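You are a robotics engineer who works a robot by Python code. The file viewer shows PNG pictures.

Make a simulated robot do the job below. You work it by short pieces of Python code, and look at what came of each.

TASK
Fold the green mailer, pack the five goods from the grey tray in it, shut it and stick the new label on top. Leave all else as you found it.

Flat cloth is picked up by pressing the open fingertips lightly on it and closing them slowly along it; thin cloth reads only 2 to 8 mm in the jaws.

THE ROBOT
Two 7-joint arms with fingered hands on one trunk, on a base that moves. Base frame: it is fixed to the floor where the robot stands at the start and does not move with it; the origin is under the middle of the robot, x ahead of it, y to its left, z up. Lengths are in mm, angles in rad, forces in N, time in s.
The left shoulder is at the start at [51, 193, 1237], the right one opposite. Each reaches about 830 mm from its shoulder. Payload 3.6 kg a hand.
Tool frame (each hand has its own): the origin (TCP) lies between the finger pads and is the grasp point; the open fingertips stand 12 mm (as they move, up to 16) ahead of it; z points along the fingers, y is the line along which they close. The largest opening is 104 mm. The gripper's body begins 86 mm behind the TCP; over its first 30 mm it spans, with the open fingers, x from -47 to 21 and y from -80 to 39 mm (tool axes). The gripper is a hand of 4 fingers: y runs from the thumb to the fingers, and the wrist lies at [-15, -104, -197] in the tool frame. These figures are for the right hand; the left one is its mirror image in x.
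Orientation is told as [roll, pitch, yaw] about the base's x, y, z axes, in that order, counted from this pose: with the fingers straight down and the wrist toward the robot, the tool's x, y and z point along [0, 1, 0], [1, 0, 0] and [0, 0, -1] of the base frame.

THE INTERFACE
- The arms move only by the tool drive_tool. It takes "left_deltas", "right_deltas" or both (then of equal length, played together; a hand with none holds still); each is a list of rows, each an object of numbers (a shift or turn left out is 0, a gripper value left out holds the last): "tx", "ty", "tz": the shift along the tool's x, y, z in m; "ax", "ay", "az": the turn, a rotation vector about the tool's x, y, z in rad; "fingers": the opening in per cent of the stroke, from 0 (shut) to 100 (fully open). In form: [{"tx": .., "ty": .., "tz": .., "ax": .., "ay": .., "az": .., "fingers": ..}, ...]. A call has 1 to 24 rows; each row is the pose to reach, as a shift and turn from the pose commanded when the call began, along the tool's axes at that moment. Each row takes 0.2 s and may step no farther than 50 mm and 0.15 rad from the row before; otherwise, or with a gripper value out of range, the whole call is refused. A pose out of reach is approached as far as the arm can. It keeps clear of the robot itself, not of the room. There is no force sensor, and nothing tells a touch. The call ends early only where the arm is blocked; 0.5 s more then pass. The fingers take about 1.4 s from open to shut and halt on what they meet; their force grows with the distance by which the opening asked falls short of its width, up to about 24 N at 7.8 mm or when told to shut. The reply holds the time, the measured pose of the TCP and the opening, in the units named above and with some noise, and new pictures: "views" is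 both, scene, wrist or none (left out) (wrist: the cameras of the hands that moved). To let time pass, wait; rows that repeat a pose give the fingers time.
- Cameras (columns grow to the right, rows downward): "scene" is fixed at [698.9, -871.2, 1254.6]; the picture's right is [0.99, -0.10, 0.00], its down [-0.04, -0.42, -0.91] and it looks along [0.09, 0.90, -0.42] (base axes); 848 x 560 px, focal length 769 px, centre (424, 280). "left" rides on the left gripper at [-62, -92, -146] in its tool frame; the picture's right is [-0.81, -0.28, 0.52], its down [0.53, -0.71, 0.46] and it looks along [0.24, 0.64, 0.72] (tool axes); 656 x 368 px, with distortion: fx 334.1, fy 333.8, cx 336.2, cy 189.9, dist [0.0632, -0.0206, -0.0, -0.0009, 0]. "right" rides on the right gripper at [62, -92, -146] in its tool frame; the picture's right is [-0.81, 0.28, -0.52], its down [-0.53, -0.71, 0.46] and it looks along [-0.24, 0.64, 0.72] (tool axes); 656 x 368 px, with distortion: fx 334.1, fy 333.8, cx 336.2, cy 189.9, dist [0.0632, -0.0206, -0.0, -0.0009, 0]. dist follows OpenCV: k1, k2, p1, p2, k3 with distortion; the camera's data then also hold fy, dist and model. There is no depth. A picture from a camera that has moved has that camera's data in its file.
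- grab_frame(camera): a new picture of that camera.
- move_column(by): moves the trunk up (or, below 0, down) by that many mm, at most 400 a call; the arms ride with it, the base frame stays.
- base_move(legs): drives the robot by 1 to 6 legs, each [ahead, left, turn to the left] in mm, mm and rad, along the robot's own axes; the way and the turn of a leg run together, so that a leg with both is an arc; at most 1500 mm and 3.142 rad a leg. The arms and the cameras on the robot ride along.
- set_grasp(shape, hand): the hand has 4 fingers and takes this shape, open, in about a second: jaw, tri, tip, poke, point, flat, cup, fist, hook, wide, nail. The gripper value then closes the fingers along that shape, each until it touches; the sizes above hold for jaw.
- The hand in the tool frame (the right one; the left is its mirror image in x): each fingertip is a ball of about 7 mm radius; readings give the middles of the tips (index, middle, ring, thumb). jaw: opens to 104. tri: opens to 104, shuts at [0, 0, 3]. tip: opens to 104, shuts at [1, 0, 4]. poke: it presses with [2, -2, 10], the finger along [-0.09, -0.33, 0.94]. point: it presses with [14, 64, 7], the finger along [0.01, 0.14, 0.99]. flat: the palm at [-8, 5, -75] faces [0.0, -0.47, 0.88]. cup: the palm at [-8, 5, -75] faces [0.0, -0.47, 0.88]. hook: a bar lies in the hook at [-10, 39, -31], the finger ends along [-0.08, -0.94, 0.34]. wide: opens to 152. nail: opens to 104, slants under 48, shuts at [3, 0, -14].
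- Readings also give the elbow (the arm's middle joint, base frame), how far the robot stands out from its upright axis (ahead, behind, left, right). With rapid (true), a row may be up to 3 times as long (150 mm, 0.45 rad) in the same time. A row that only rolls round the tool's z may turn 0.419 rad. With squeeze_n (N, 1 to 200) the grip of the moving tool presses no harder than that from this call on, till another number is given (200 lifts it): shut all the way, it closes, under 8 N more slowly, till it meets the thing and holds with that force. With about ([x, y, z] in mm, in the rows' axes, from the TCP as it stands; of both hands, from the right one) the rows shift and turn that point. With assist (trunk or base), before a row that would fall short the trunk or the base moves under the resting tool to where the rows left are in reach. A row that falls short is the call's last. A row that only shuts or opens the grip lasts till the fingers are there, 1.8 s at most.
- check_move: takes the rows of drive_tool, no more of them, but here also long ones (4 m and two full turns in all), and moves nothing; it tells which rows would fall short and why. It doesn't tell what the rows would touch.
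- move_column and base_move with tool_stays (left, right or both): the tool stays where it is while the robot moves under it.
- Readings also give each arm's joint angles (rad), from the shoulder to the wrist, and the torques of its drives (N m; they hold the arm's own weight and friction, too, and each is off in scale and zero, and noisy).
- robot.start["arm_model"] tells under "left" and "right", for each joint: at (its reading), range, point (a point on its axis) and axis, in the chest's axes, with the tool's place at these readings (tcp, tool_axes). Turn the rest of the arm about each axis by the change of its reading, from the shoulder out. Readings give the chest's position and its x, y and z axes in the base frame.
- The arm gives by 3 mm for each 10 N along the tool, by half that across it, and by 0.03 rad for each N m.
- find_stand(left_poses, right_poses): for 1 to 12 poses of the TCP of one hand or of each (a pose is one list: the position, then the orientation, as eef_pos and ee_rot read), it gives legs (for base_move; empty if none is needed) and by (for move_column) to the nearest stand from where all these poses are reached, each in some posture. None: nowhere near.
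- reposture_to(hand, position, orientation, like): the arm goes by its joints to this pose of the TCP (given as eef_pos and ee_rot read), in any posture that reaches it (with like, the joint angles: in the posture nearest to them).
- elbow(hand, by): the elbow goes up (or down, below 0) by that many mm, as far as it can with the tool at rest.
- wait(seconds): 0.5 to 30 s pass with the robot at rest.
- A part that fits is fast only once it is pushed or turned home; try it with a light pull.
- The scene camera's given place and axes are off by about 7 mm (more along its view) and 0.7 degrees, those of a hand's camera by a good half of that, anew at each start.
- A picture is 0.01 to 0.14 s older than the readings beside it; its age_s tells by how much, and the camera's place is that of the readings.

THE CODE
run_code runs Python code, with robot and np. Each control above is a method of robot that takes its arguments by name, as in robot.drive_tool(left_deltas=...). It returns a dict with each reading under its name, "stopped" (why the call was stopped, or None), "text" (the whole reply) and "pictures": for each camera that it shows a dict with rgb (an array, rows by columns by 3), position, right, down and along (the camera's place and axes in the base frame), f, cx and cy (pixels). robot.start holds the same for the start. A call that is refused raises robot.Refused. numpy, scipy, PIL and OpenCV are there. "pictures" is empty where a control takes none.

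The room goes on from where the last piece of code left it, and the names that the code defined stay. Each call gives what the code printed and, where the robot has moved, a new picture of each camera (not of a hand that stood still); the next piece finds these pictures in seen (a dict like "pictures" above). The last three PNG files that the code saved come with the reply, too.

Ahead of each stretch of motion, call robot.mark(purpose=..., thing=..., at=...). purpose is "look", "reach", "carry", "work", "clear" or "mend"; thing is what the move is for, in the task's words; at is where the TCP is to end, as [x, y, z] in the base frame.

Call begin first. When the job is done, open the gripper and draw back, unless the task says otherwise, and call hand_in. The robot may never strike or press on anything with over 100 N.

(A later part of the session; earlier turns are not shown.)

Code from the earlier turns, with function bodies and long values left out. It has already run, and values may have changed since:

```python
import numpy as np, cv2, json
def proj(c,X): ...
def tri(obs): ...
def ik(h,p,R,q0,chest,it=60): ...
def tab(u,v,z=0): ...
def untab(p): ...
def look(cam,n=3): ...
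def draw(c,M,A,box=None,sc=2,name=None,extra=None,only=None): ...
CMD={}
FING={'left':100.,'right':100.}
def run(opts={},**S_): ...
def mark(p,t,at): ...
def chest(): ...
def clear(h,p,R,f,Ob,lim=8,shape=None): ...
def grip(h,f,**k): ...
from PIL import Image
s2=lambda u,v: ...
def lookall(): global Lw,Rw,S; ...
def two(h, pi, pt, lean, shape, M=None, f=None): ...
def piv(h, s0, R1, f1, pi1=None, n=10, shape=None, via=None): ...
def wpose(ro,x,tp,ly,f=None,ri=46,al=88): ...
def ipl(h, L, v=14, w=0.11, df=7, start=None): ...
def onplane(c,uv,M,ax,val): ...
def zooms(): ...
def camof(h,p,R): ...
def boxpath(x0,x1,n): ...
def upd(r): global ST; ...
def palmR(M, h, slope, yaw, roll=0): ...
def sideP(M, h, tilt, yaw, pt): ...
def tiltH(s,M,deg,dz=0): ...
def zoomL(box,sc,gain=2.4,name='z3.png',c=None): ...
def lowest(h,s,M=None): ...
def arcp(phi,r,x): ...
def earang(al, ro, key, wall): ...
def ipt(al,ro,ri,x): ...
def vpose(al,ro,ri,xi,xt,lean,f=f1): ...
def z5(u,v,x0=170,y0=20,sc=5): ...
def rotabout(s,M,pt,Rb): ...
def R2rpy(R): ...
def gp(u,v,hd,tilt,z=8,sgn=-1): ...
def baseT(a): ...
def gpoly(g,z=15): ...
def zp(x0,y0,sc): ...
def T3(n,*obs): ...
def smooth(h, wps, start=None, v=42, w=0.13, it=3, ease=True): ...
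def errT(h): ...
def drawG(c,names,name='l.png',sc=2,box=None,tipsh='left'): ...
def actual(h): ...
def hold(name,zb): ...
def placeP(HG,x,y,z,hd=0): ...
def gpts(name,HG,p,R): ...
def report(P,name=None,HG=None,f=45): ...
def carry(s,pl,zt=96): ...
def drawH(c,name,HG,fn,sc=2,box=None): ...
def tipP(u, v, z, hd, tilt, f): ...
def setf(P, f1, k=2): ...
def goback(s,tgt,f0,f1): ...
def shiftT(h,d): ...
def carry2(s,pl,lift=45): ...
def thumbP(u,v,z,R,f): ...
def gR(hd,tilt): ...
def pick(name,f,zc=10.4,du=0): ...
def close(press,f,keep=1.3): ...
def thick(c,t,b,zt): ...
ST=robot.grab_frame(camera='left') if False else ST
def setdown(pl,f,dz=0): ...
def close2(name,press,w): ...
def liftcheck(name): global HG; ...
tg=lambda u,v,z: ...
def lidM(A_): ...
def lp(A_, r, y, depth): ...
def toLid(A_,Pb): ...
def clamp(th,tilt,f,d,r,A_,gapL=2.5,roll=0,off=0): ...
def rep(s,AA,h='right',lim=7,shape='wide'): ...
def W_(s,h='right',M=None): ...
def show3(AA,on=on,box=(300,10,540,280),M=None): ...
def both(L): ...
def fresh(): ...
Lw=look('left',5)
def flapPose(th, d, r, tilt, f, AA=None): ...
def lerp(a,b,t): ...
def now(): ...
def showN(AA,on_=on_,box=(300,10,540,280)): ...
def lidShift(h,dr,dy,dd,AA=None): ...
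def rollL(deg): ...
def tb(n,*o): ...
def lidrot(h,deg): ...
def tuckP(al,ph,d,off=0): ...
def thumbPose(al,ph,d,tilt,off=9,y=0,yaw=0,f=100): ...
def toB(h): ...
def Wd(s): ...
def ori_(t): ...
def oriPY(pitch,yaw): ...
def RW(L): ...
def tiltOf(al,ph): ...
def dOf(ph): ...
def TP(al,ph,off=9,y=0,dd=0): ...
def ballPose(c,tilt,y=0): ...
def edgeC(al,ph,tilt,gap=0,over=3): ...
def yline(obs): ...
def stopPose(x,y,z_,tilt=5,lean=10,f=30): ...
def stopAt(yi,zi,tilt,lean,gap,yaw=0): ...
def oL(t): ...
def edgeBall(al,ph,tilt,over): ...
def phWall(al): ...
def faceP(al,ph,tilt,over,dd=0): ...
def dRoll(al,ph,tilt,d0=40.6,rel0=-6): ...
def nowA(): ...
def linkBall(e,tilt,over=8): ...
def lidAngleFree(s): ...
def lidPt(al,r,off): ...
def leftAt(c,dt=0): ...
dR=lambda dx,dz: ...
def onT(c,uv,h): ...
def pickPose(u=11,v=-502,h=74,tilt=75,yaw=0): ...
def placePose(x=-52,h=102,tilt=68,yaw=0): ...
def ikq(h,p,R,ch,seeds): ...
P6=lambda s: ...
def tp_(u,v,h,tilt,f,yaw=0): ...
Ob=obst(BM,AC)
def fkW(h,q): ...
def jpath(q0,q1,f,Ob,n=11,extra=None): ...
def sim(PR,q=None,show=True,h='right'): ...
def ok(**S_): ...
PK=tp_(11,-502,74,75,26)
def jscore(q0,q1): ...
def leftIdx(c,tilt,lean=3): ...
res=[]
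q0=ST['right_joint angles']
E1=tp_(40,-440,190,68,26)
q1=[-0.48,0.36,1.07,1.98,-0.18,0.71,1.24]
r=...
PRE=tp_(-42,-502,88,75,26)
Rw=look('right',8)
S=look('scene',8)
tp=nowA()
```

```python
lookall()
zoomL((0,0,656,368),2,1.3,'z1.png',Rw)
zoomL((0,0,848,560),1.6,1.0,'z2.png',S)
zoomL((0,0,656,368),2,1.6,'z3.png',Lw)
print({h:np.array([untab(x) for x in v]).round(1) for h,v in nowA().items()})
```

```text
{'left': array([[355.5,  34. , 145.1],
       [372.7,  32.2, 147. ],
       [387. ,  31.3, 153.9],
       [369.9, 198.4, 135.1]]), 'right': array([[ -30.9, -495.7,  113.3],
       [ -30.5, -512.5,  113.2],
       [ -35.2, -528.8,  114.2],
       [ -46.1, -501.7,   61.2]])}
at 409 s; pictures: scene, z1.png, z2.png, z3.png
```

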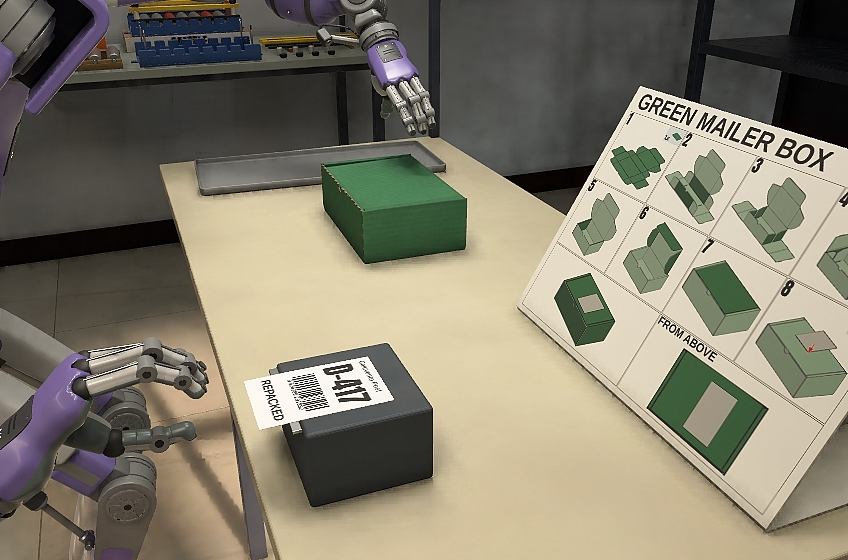

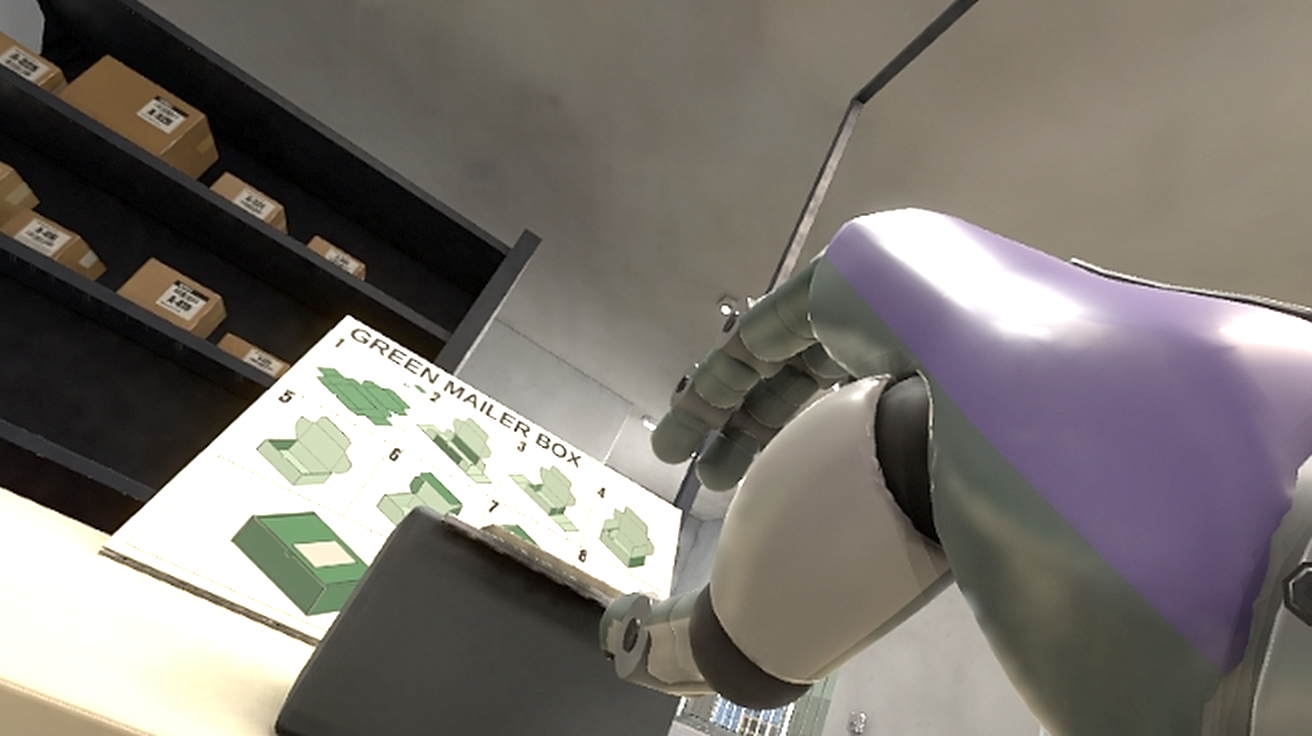

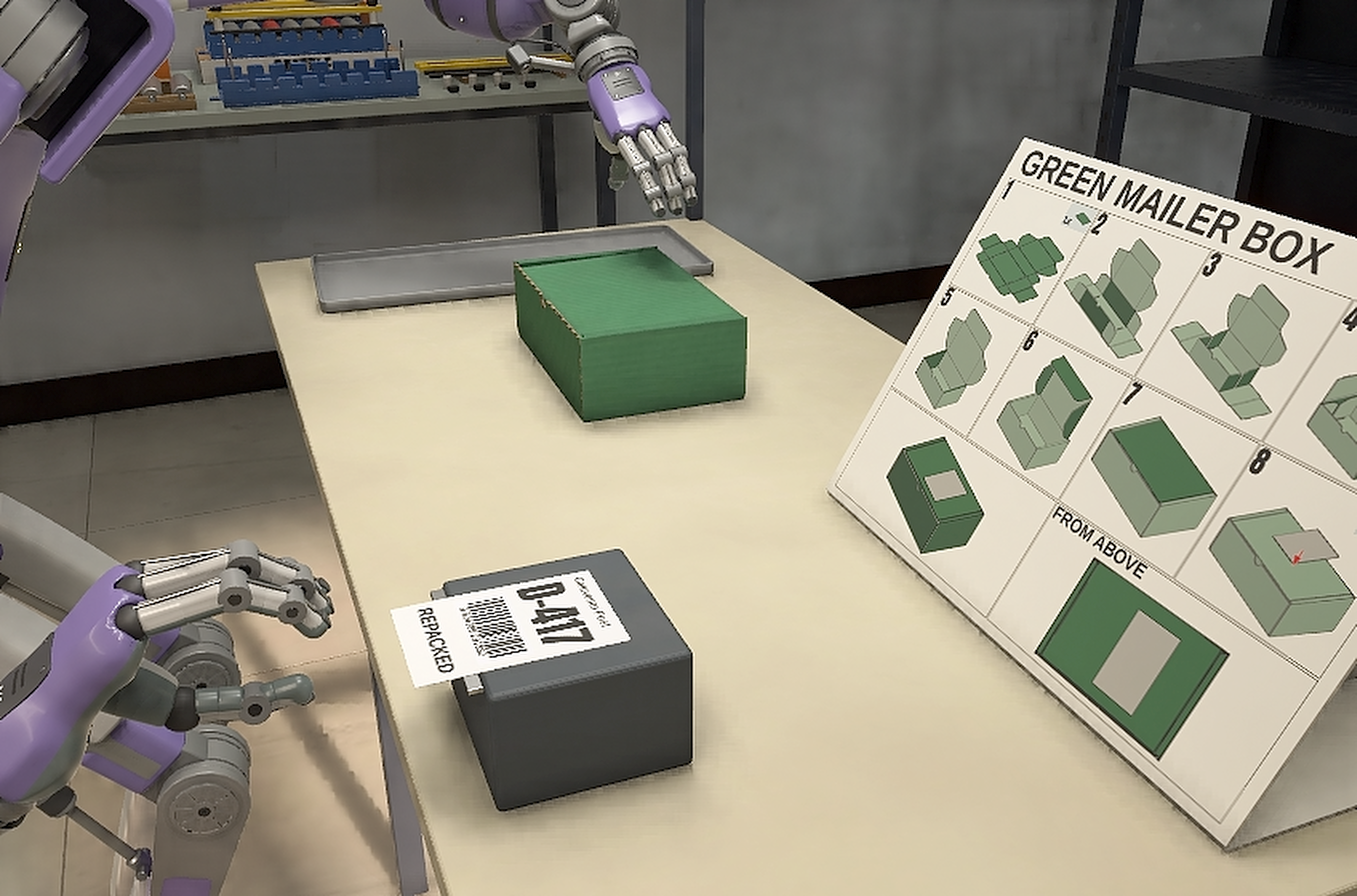

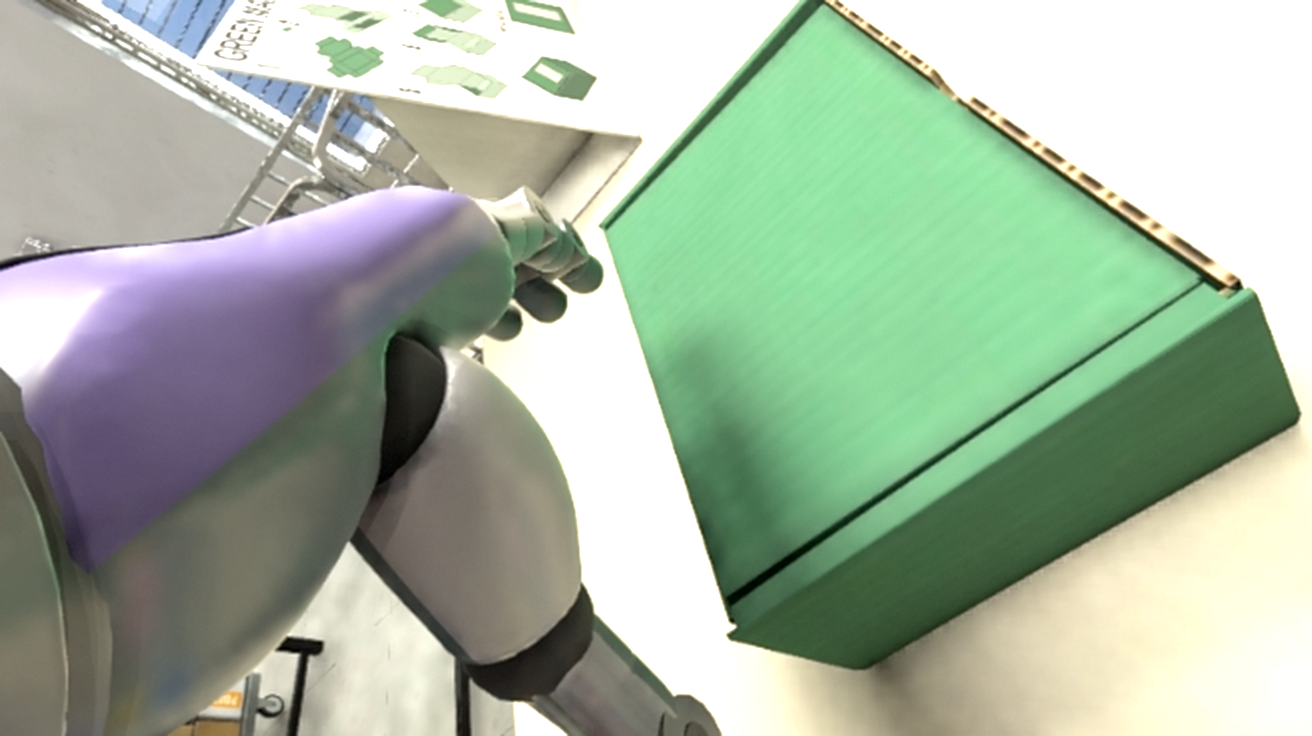

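```python
def ovl(c,pts,box,sc,name,gain=1.0,closed=True,extra=None):
    x0,y0,x1,y1=box
    g=cv2.resize(c['rgb'][y0:y1,x0:x1],None,fx=sc,fy=sc,interpolation=cv2.INTER_LANCZOS4).astype(float)
    g=np.clip(255*(g/255*gain)**.8,0,255).astype('uint8').copy()
    for P,col in [(pts,(255,0,0))]+([(extra,(0,255,255))] if extra is not None else []):
        if P is None: continue
        for u,v in proj(c,P):
            cv2.circle(g,(int(round((u-x0+.5)*sc-.5)),int(round((v-y0+.5)*sc-.5))),4,col,1)
    Image.fromarray(g).save(name)
Rw=look('right',8);S=look('scene',6)
LB=np.array([tab(6.5,-464,74),tab(122,-464,74),tab(122,-540.5,74),tab(6.5,-540.5,74)])
ovl(Rw,LB,(190,235,350,345),8,'z1.png',1.5)
ovl(S,LB,(230,330,440,510),6,'z2.png',1.0)
zs=zp(230,330,6);zr=zp(190,235,7)
X,e=tri([(S,*zs(82,307)),(Rw,*zr(395,193))]);print(untab(X),e)
print(untab(np.array(Rw['position'])))
```

```text
[   6.6924271  -468.17585965   73.50098933] [3.1, 3.1]
[-204.01753112 -440.29006285   40.03034018]
at 409 s; pictures: z1.png, z2.png
```

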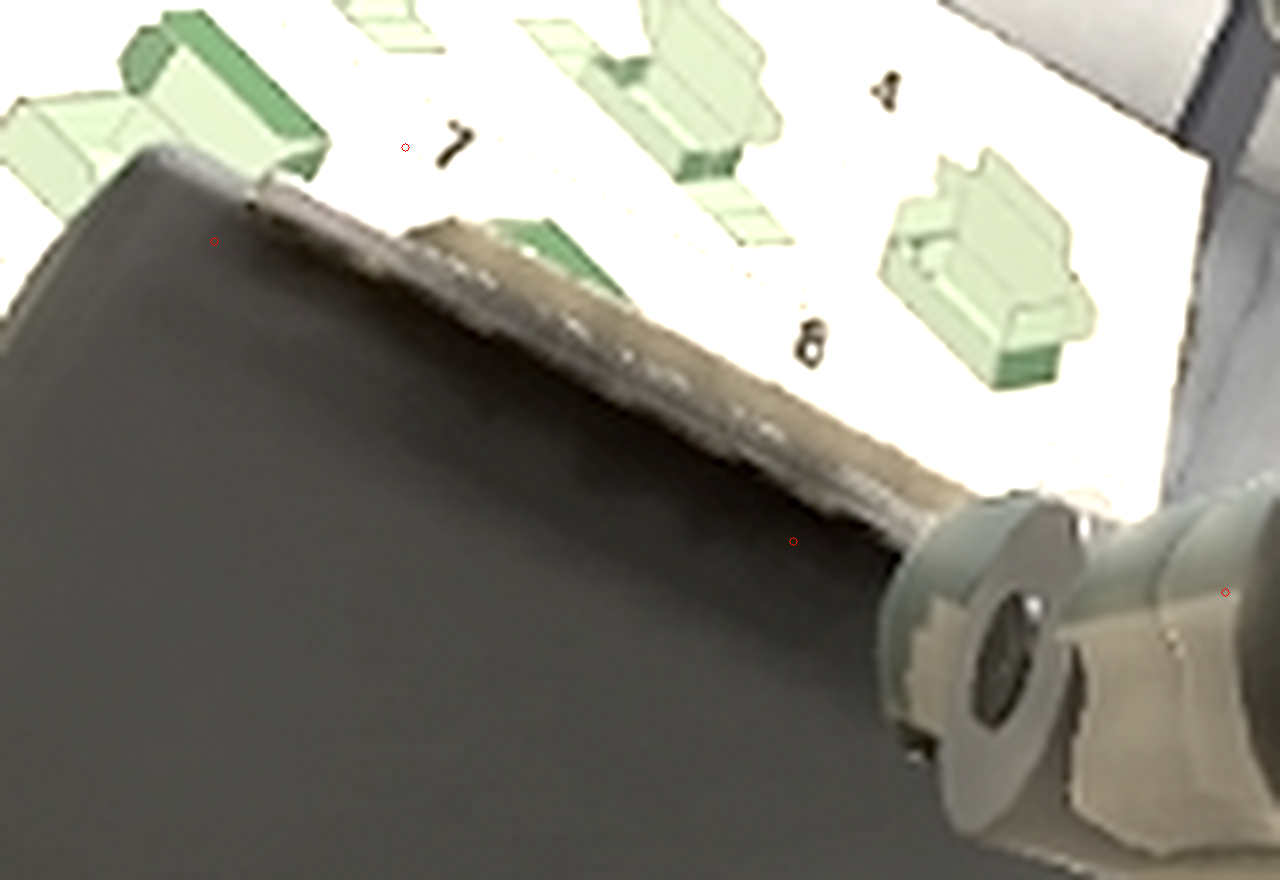

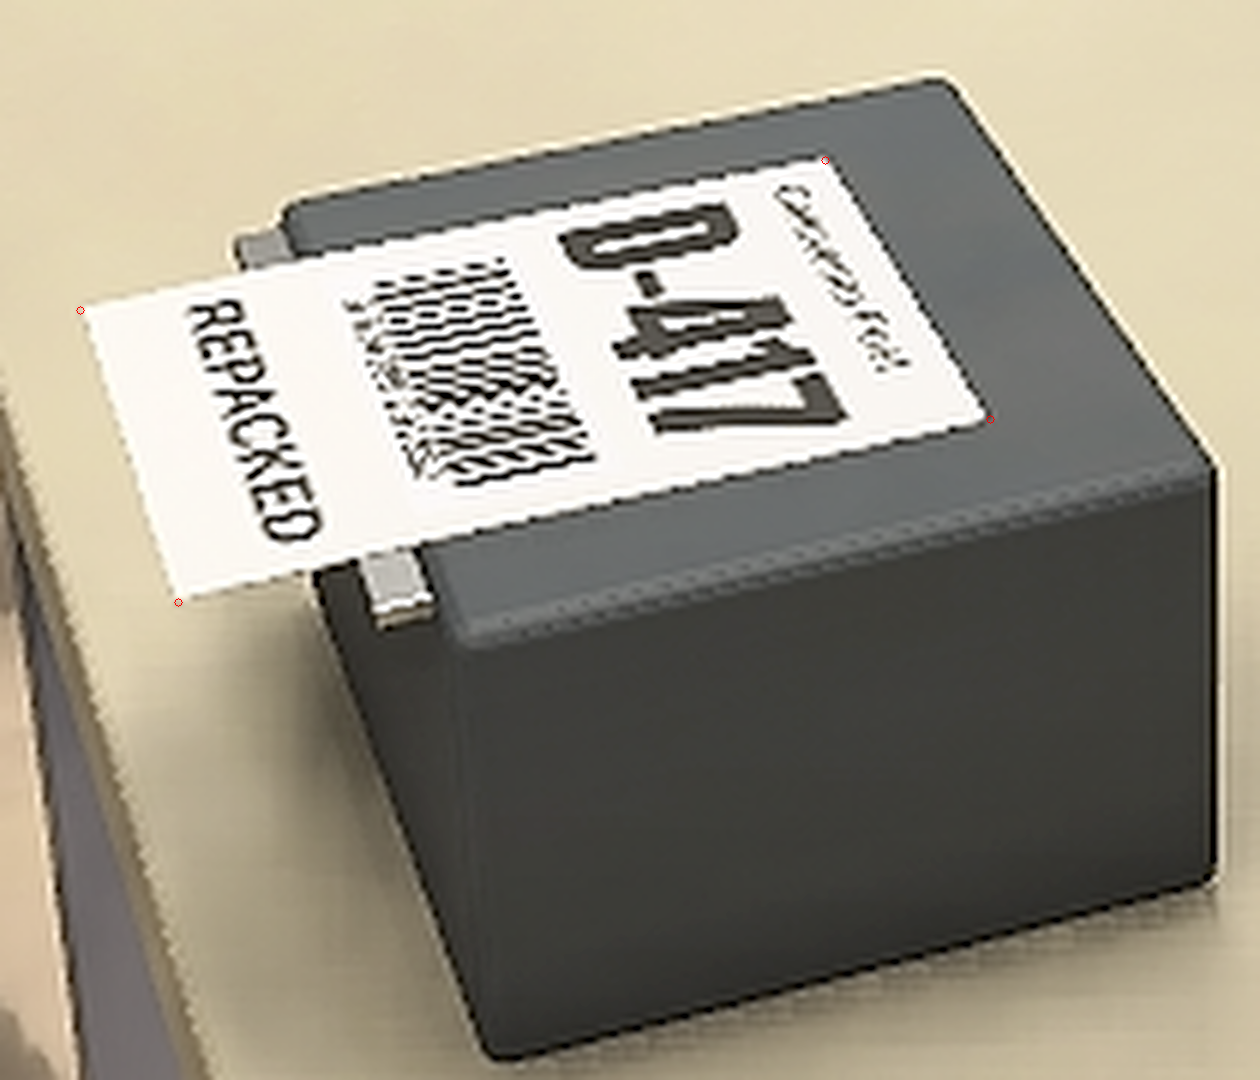

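```python
tp=nowA()['right']
def circ(c,X,r=7,n=24):
    o=np.array(c['position']);d=X-o;d/=np.linalg.norm(d);a=np.cross(d,[0,0,1]);a/=np.linalg.norm(a);b=np.cross(d,a)
    return np.array([X+r*(np.cos(t)*a+np.sin(t)*b) for t in np.linspace(0,2*np.pi,n,endpoint=False)])
ovl(Rw,np.vstack([circ(Rw,x) for x in tp]),(280,170,420,350),7,'z1.png',1.6)
ovl(S,np.vstack([circ(S,x,n=12) for x in tp]),(130,330,250,470),8,'z2.png',1.0)
edge=np.array([tab(u,v,0) for u in (0,) for v in np.arange(-520,-340,10)])
pr=np.array([tab(40,-438,z) for z in np.arange(0,74,8)]+[tab(40,v,73) for v in np.arange(-438,-563,-10)])
ovl(Rw,edge,(0,220,360,368),4,'z3.png',1.0,extra=pr)
print(untab(np.array(S['position'])))
```

```text
[  -56.4892113  -1060.29235268   449.30797132]
at 409 s; pictures: scene, z1.png, z2.png, z3.png
```

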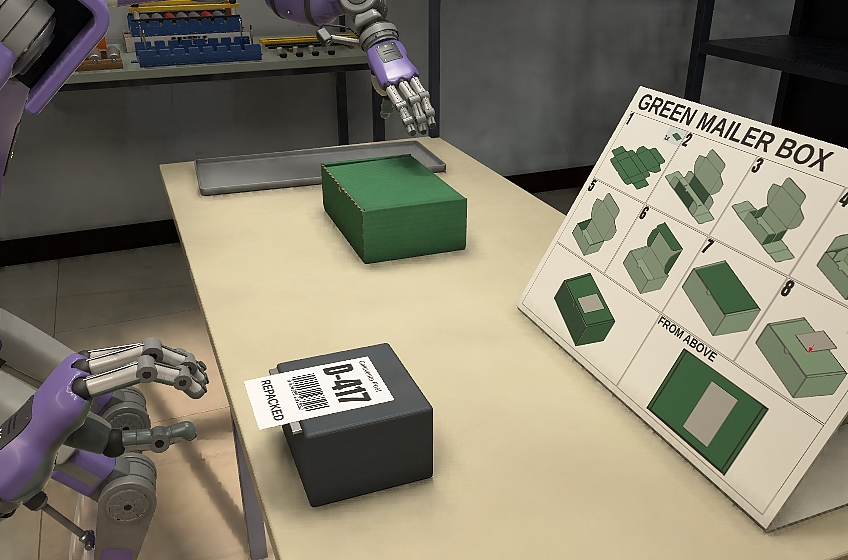

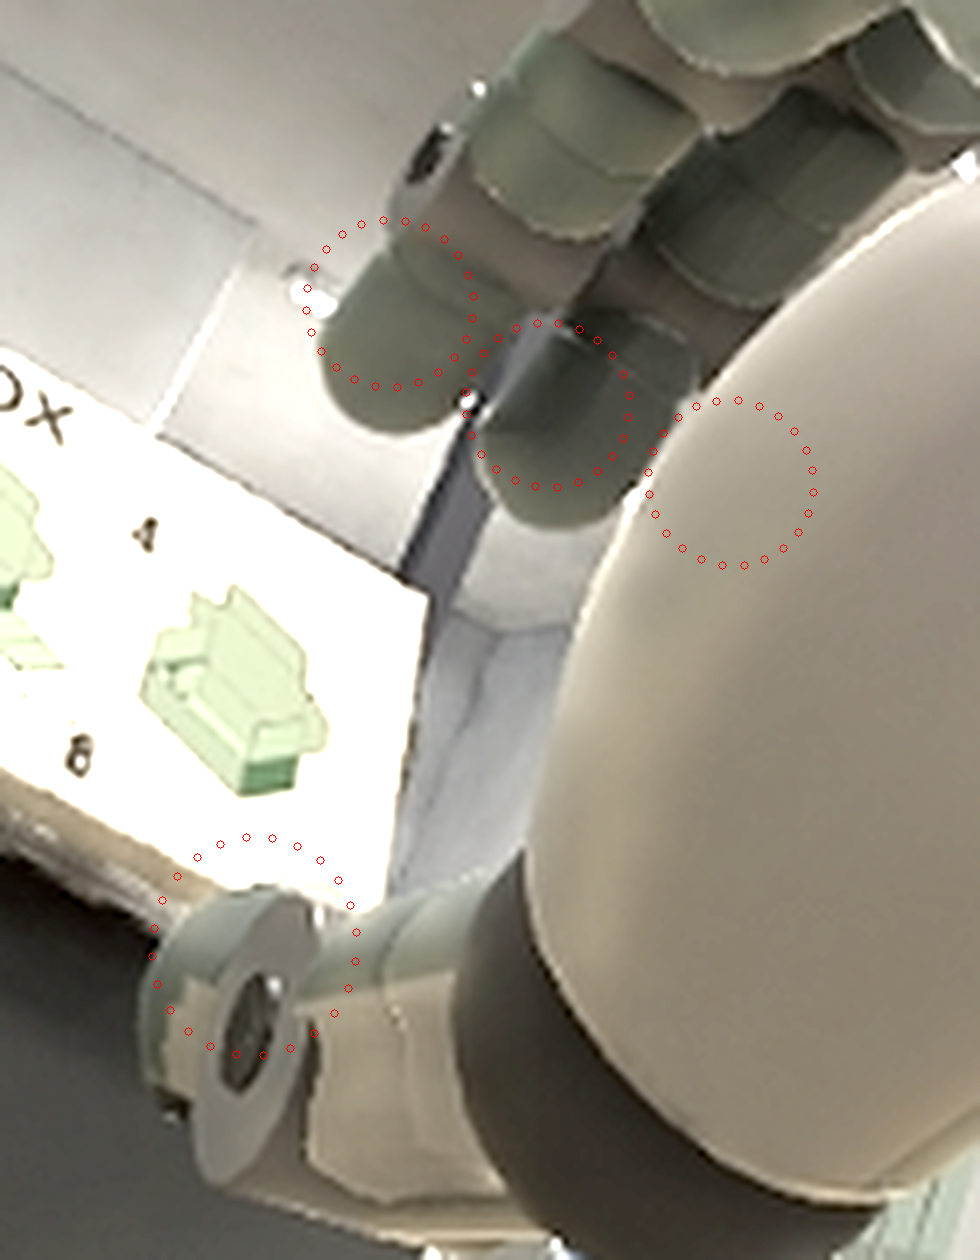

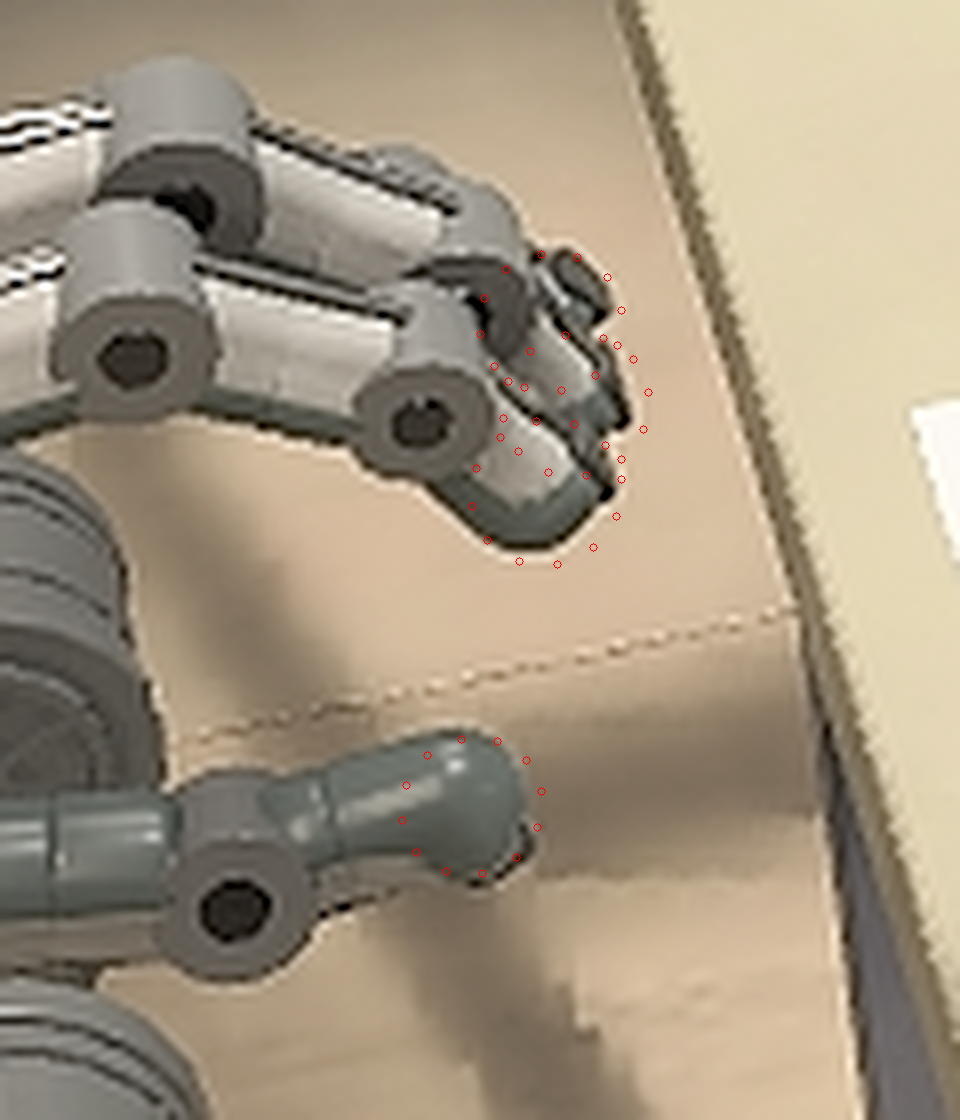

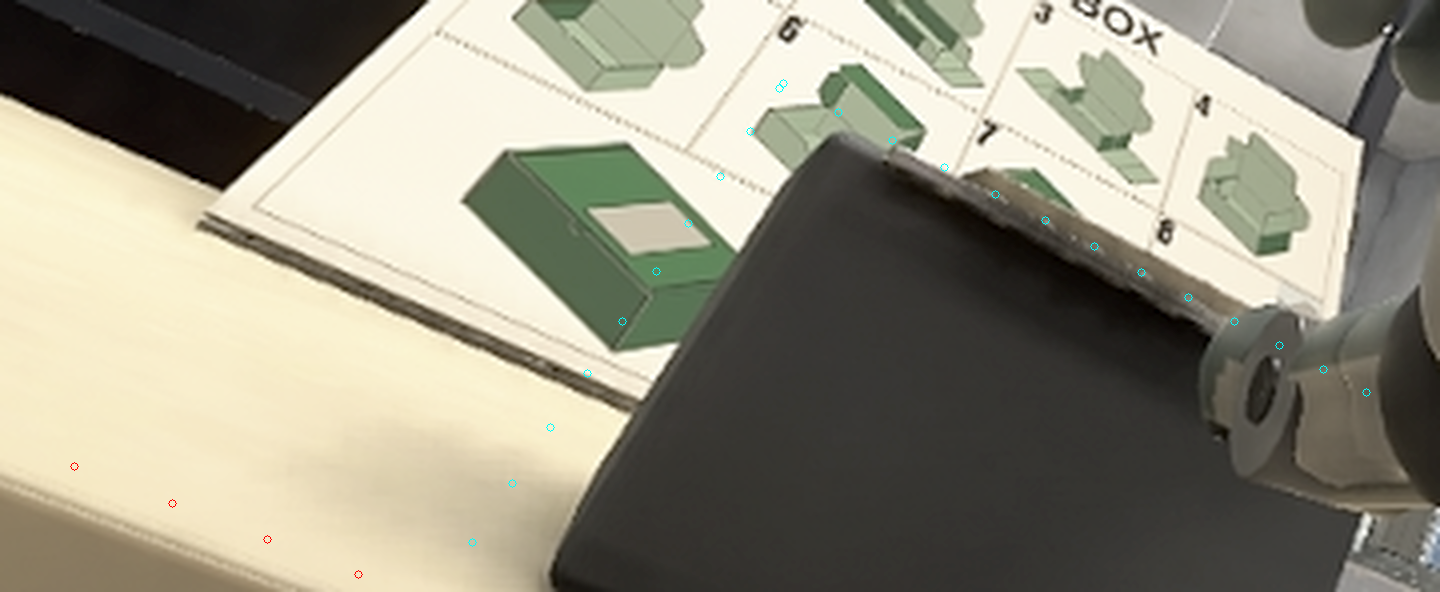

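```python
PK=tp_(14.5,-504,75.5,75,13)
P=smooth('right',[tp_(-18,-503,79,75,20),PK],v=20)
print(len(P),ok(right=P))
mark('reach','new label',PK[0])
run({},right=P)
lookall()
print(np.array([untab(x) for x in nowA()['right']]).round(1))
ovl(Rw,None,(220,190,400,345),7,'z1.png',1.6)
ovl(S,None,(170,330,350,470),7,'z2.png',1.0)
```

```text
4 every row is in reach
right err [-0.1  0.2 -0.7] ang 0.006 gap 20.1 q [-0.18  0.44  0.93  1.31 -0.16  1.2   1.05] elb [-324. -277.  132.]
[[  22.2 -497.8   87.6]
 [  22.6 -514.6   89.6]
 [  18.8 -531.2   91.6]
 [  12.2 -503.2   58.6]]
at 410 s; pictures: scene, right, z1.png, z2.png
```

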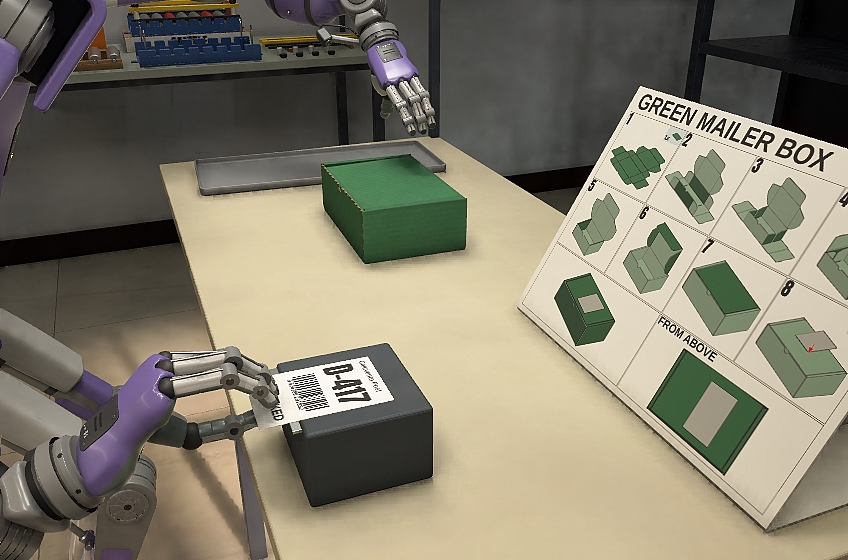

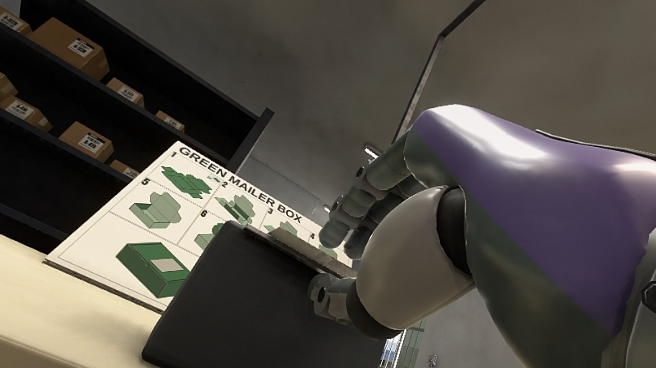

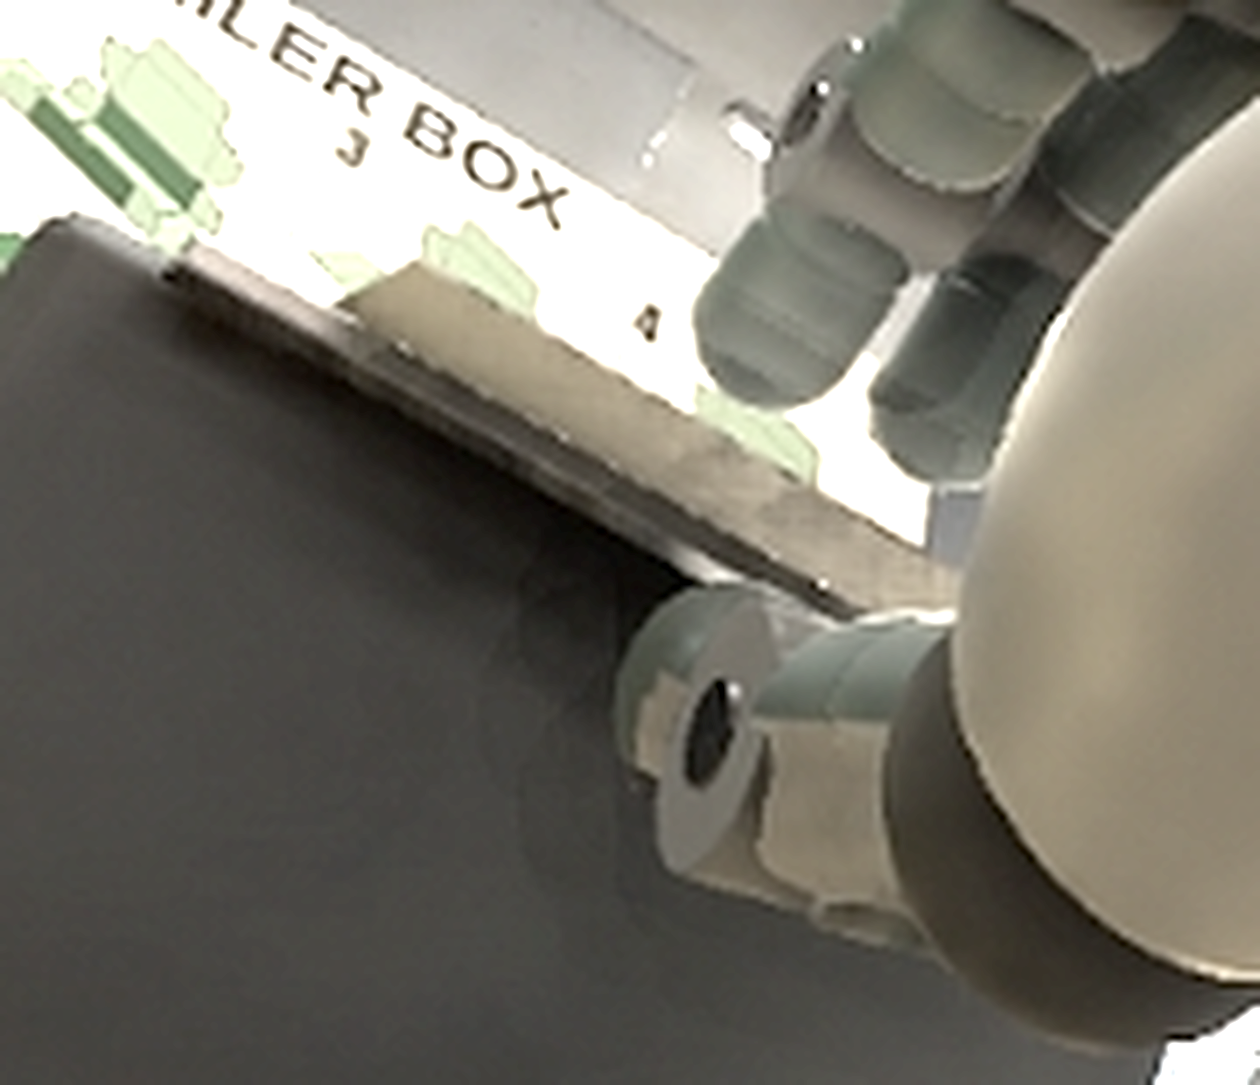

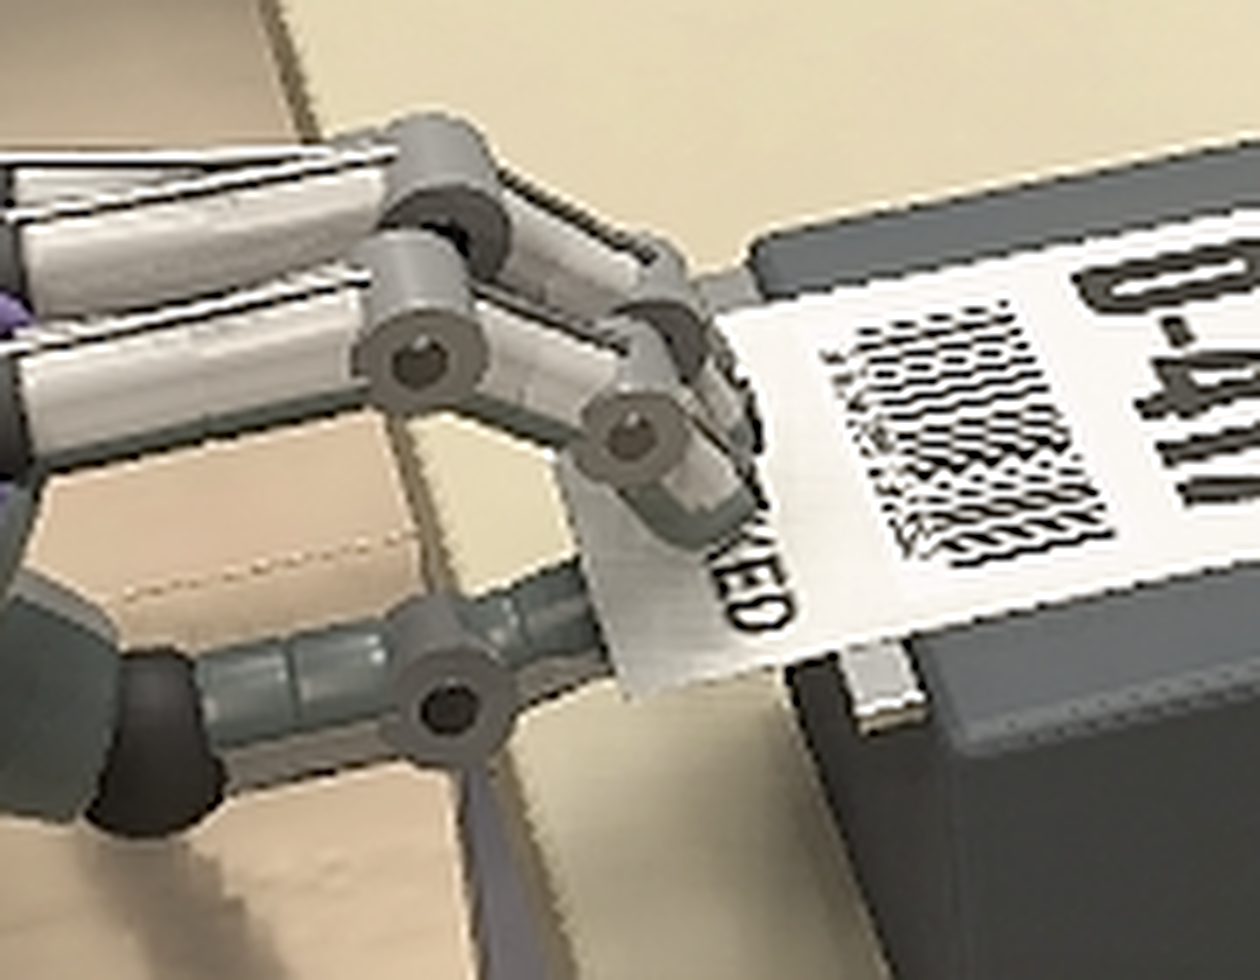

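```python
mark('reach','new label',PK[0])
r=grip('right',0,squeeze_n=7)
lookall()
print(np.array([untab(x) for x in nowA()['right']]).round(1))
ovl(Rw,None,(220,190,400,345),7,'z1.png',1.6)
ovl(S,None,(190,330,420,470),6,'z2.png',1.0)
```

```text
right gap 0.0 
[[  20.2 -497.6   80. ]
 [  20.5 -514.4   81. ]
 [  16.8 -531.    81. ]
 [  15.3 -503.5   68. ]]
at 411 s; pictures: scene, right, z1.png, z2.png
```

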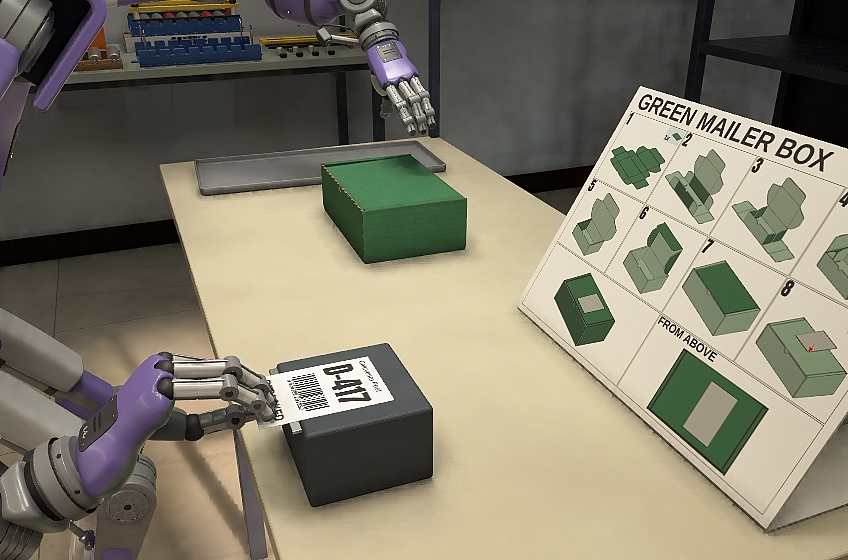

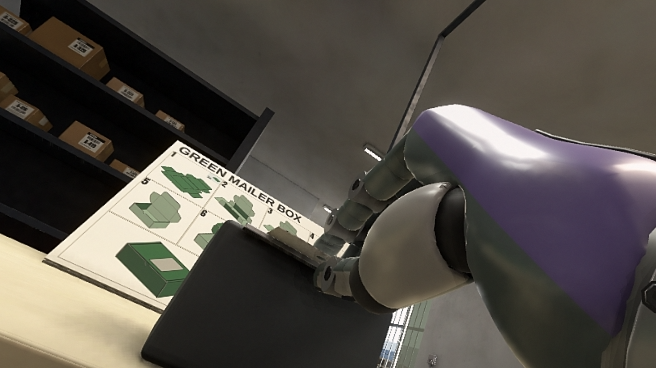

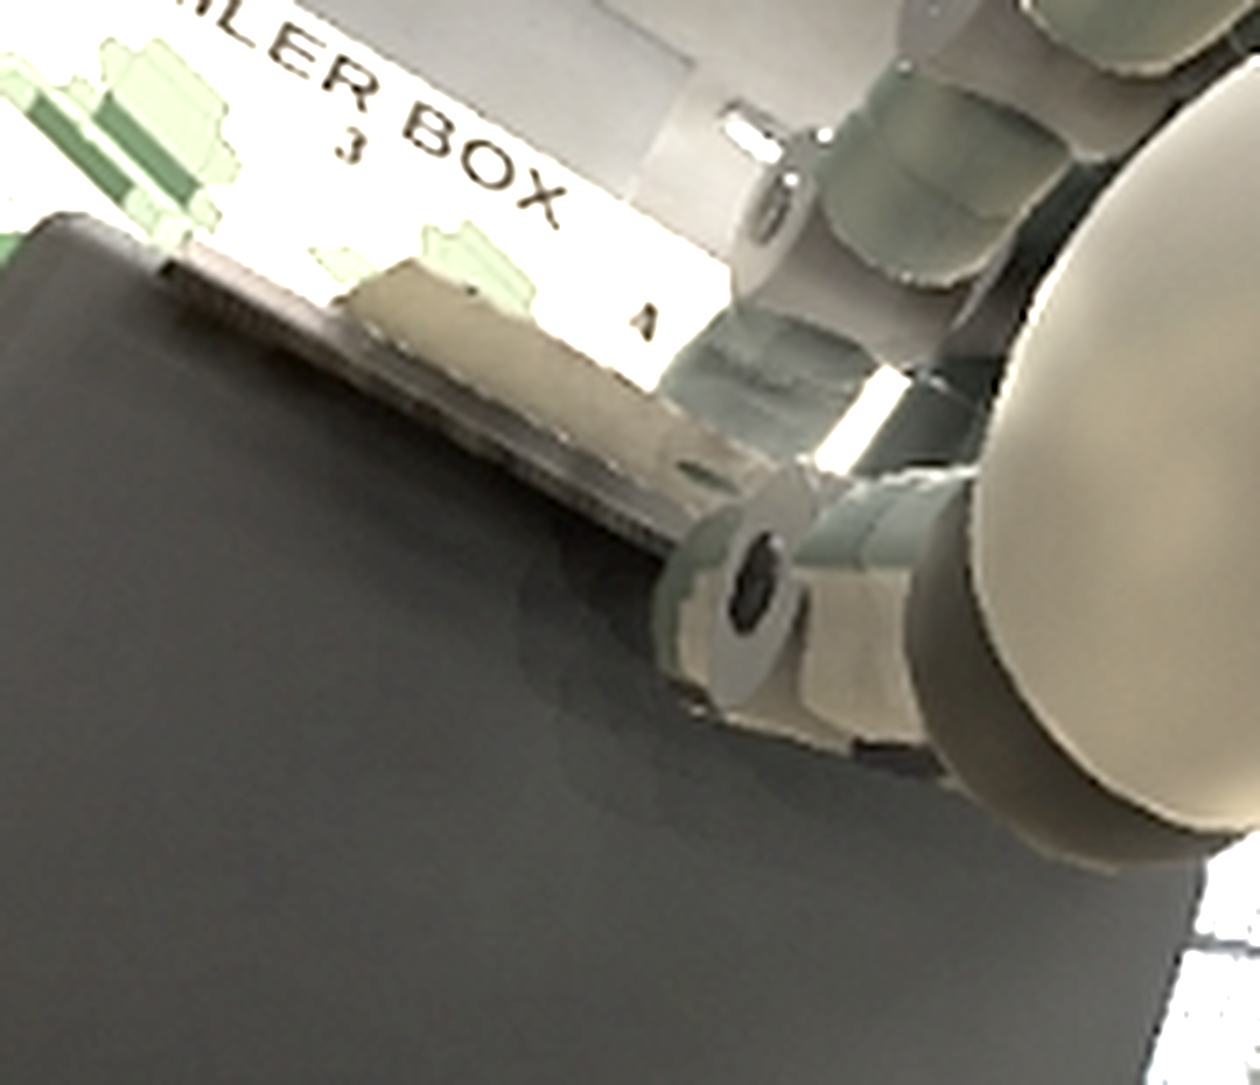

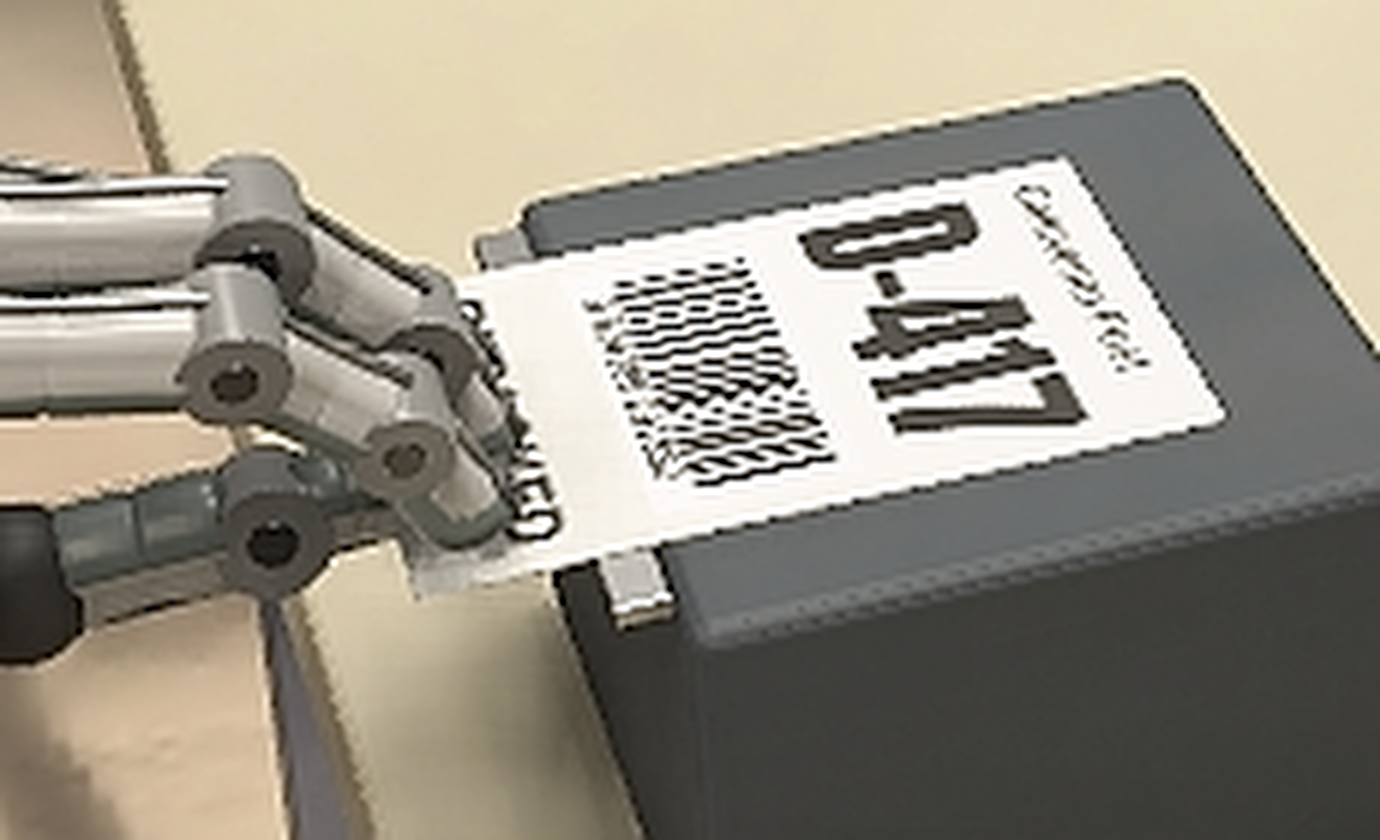

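```python
W=tp_(2,-504,106,75,0)
P=smooth('right',[W],v=7)
print(len(P),ok(right=P))
mark('carry','new label',W[0])
run({},right=P)
lookall()
print(np.array([untab(x) for x in nowA()['right']]).round(1))
ovl(Rw,None,(180,190,400,368),6,'z1.png',1.6)
ovl(S,None,(170,300,440,480),5,'z2.png',1.0)
```

```text
6 every row is in reach
right err [ 0.2 -0.9 -0.8] ang 0.009 gap 0.0 q [-0.25  0.42  1.    1.41 -0.17  1.16  1.12] elb [-344. -271.  143.]
[[   7.  -498.6  108.5]
 [   7.1 -516.3  109.5]
 [   2.7 -531.6  107.5]
 [   3.1 -504.7   98.5]]
at 413 s; pictures: scene, right, z1.png, z2.png
```

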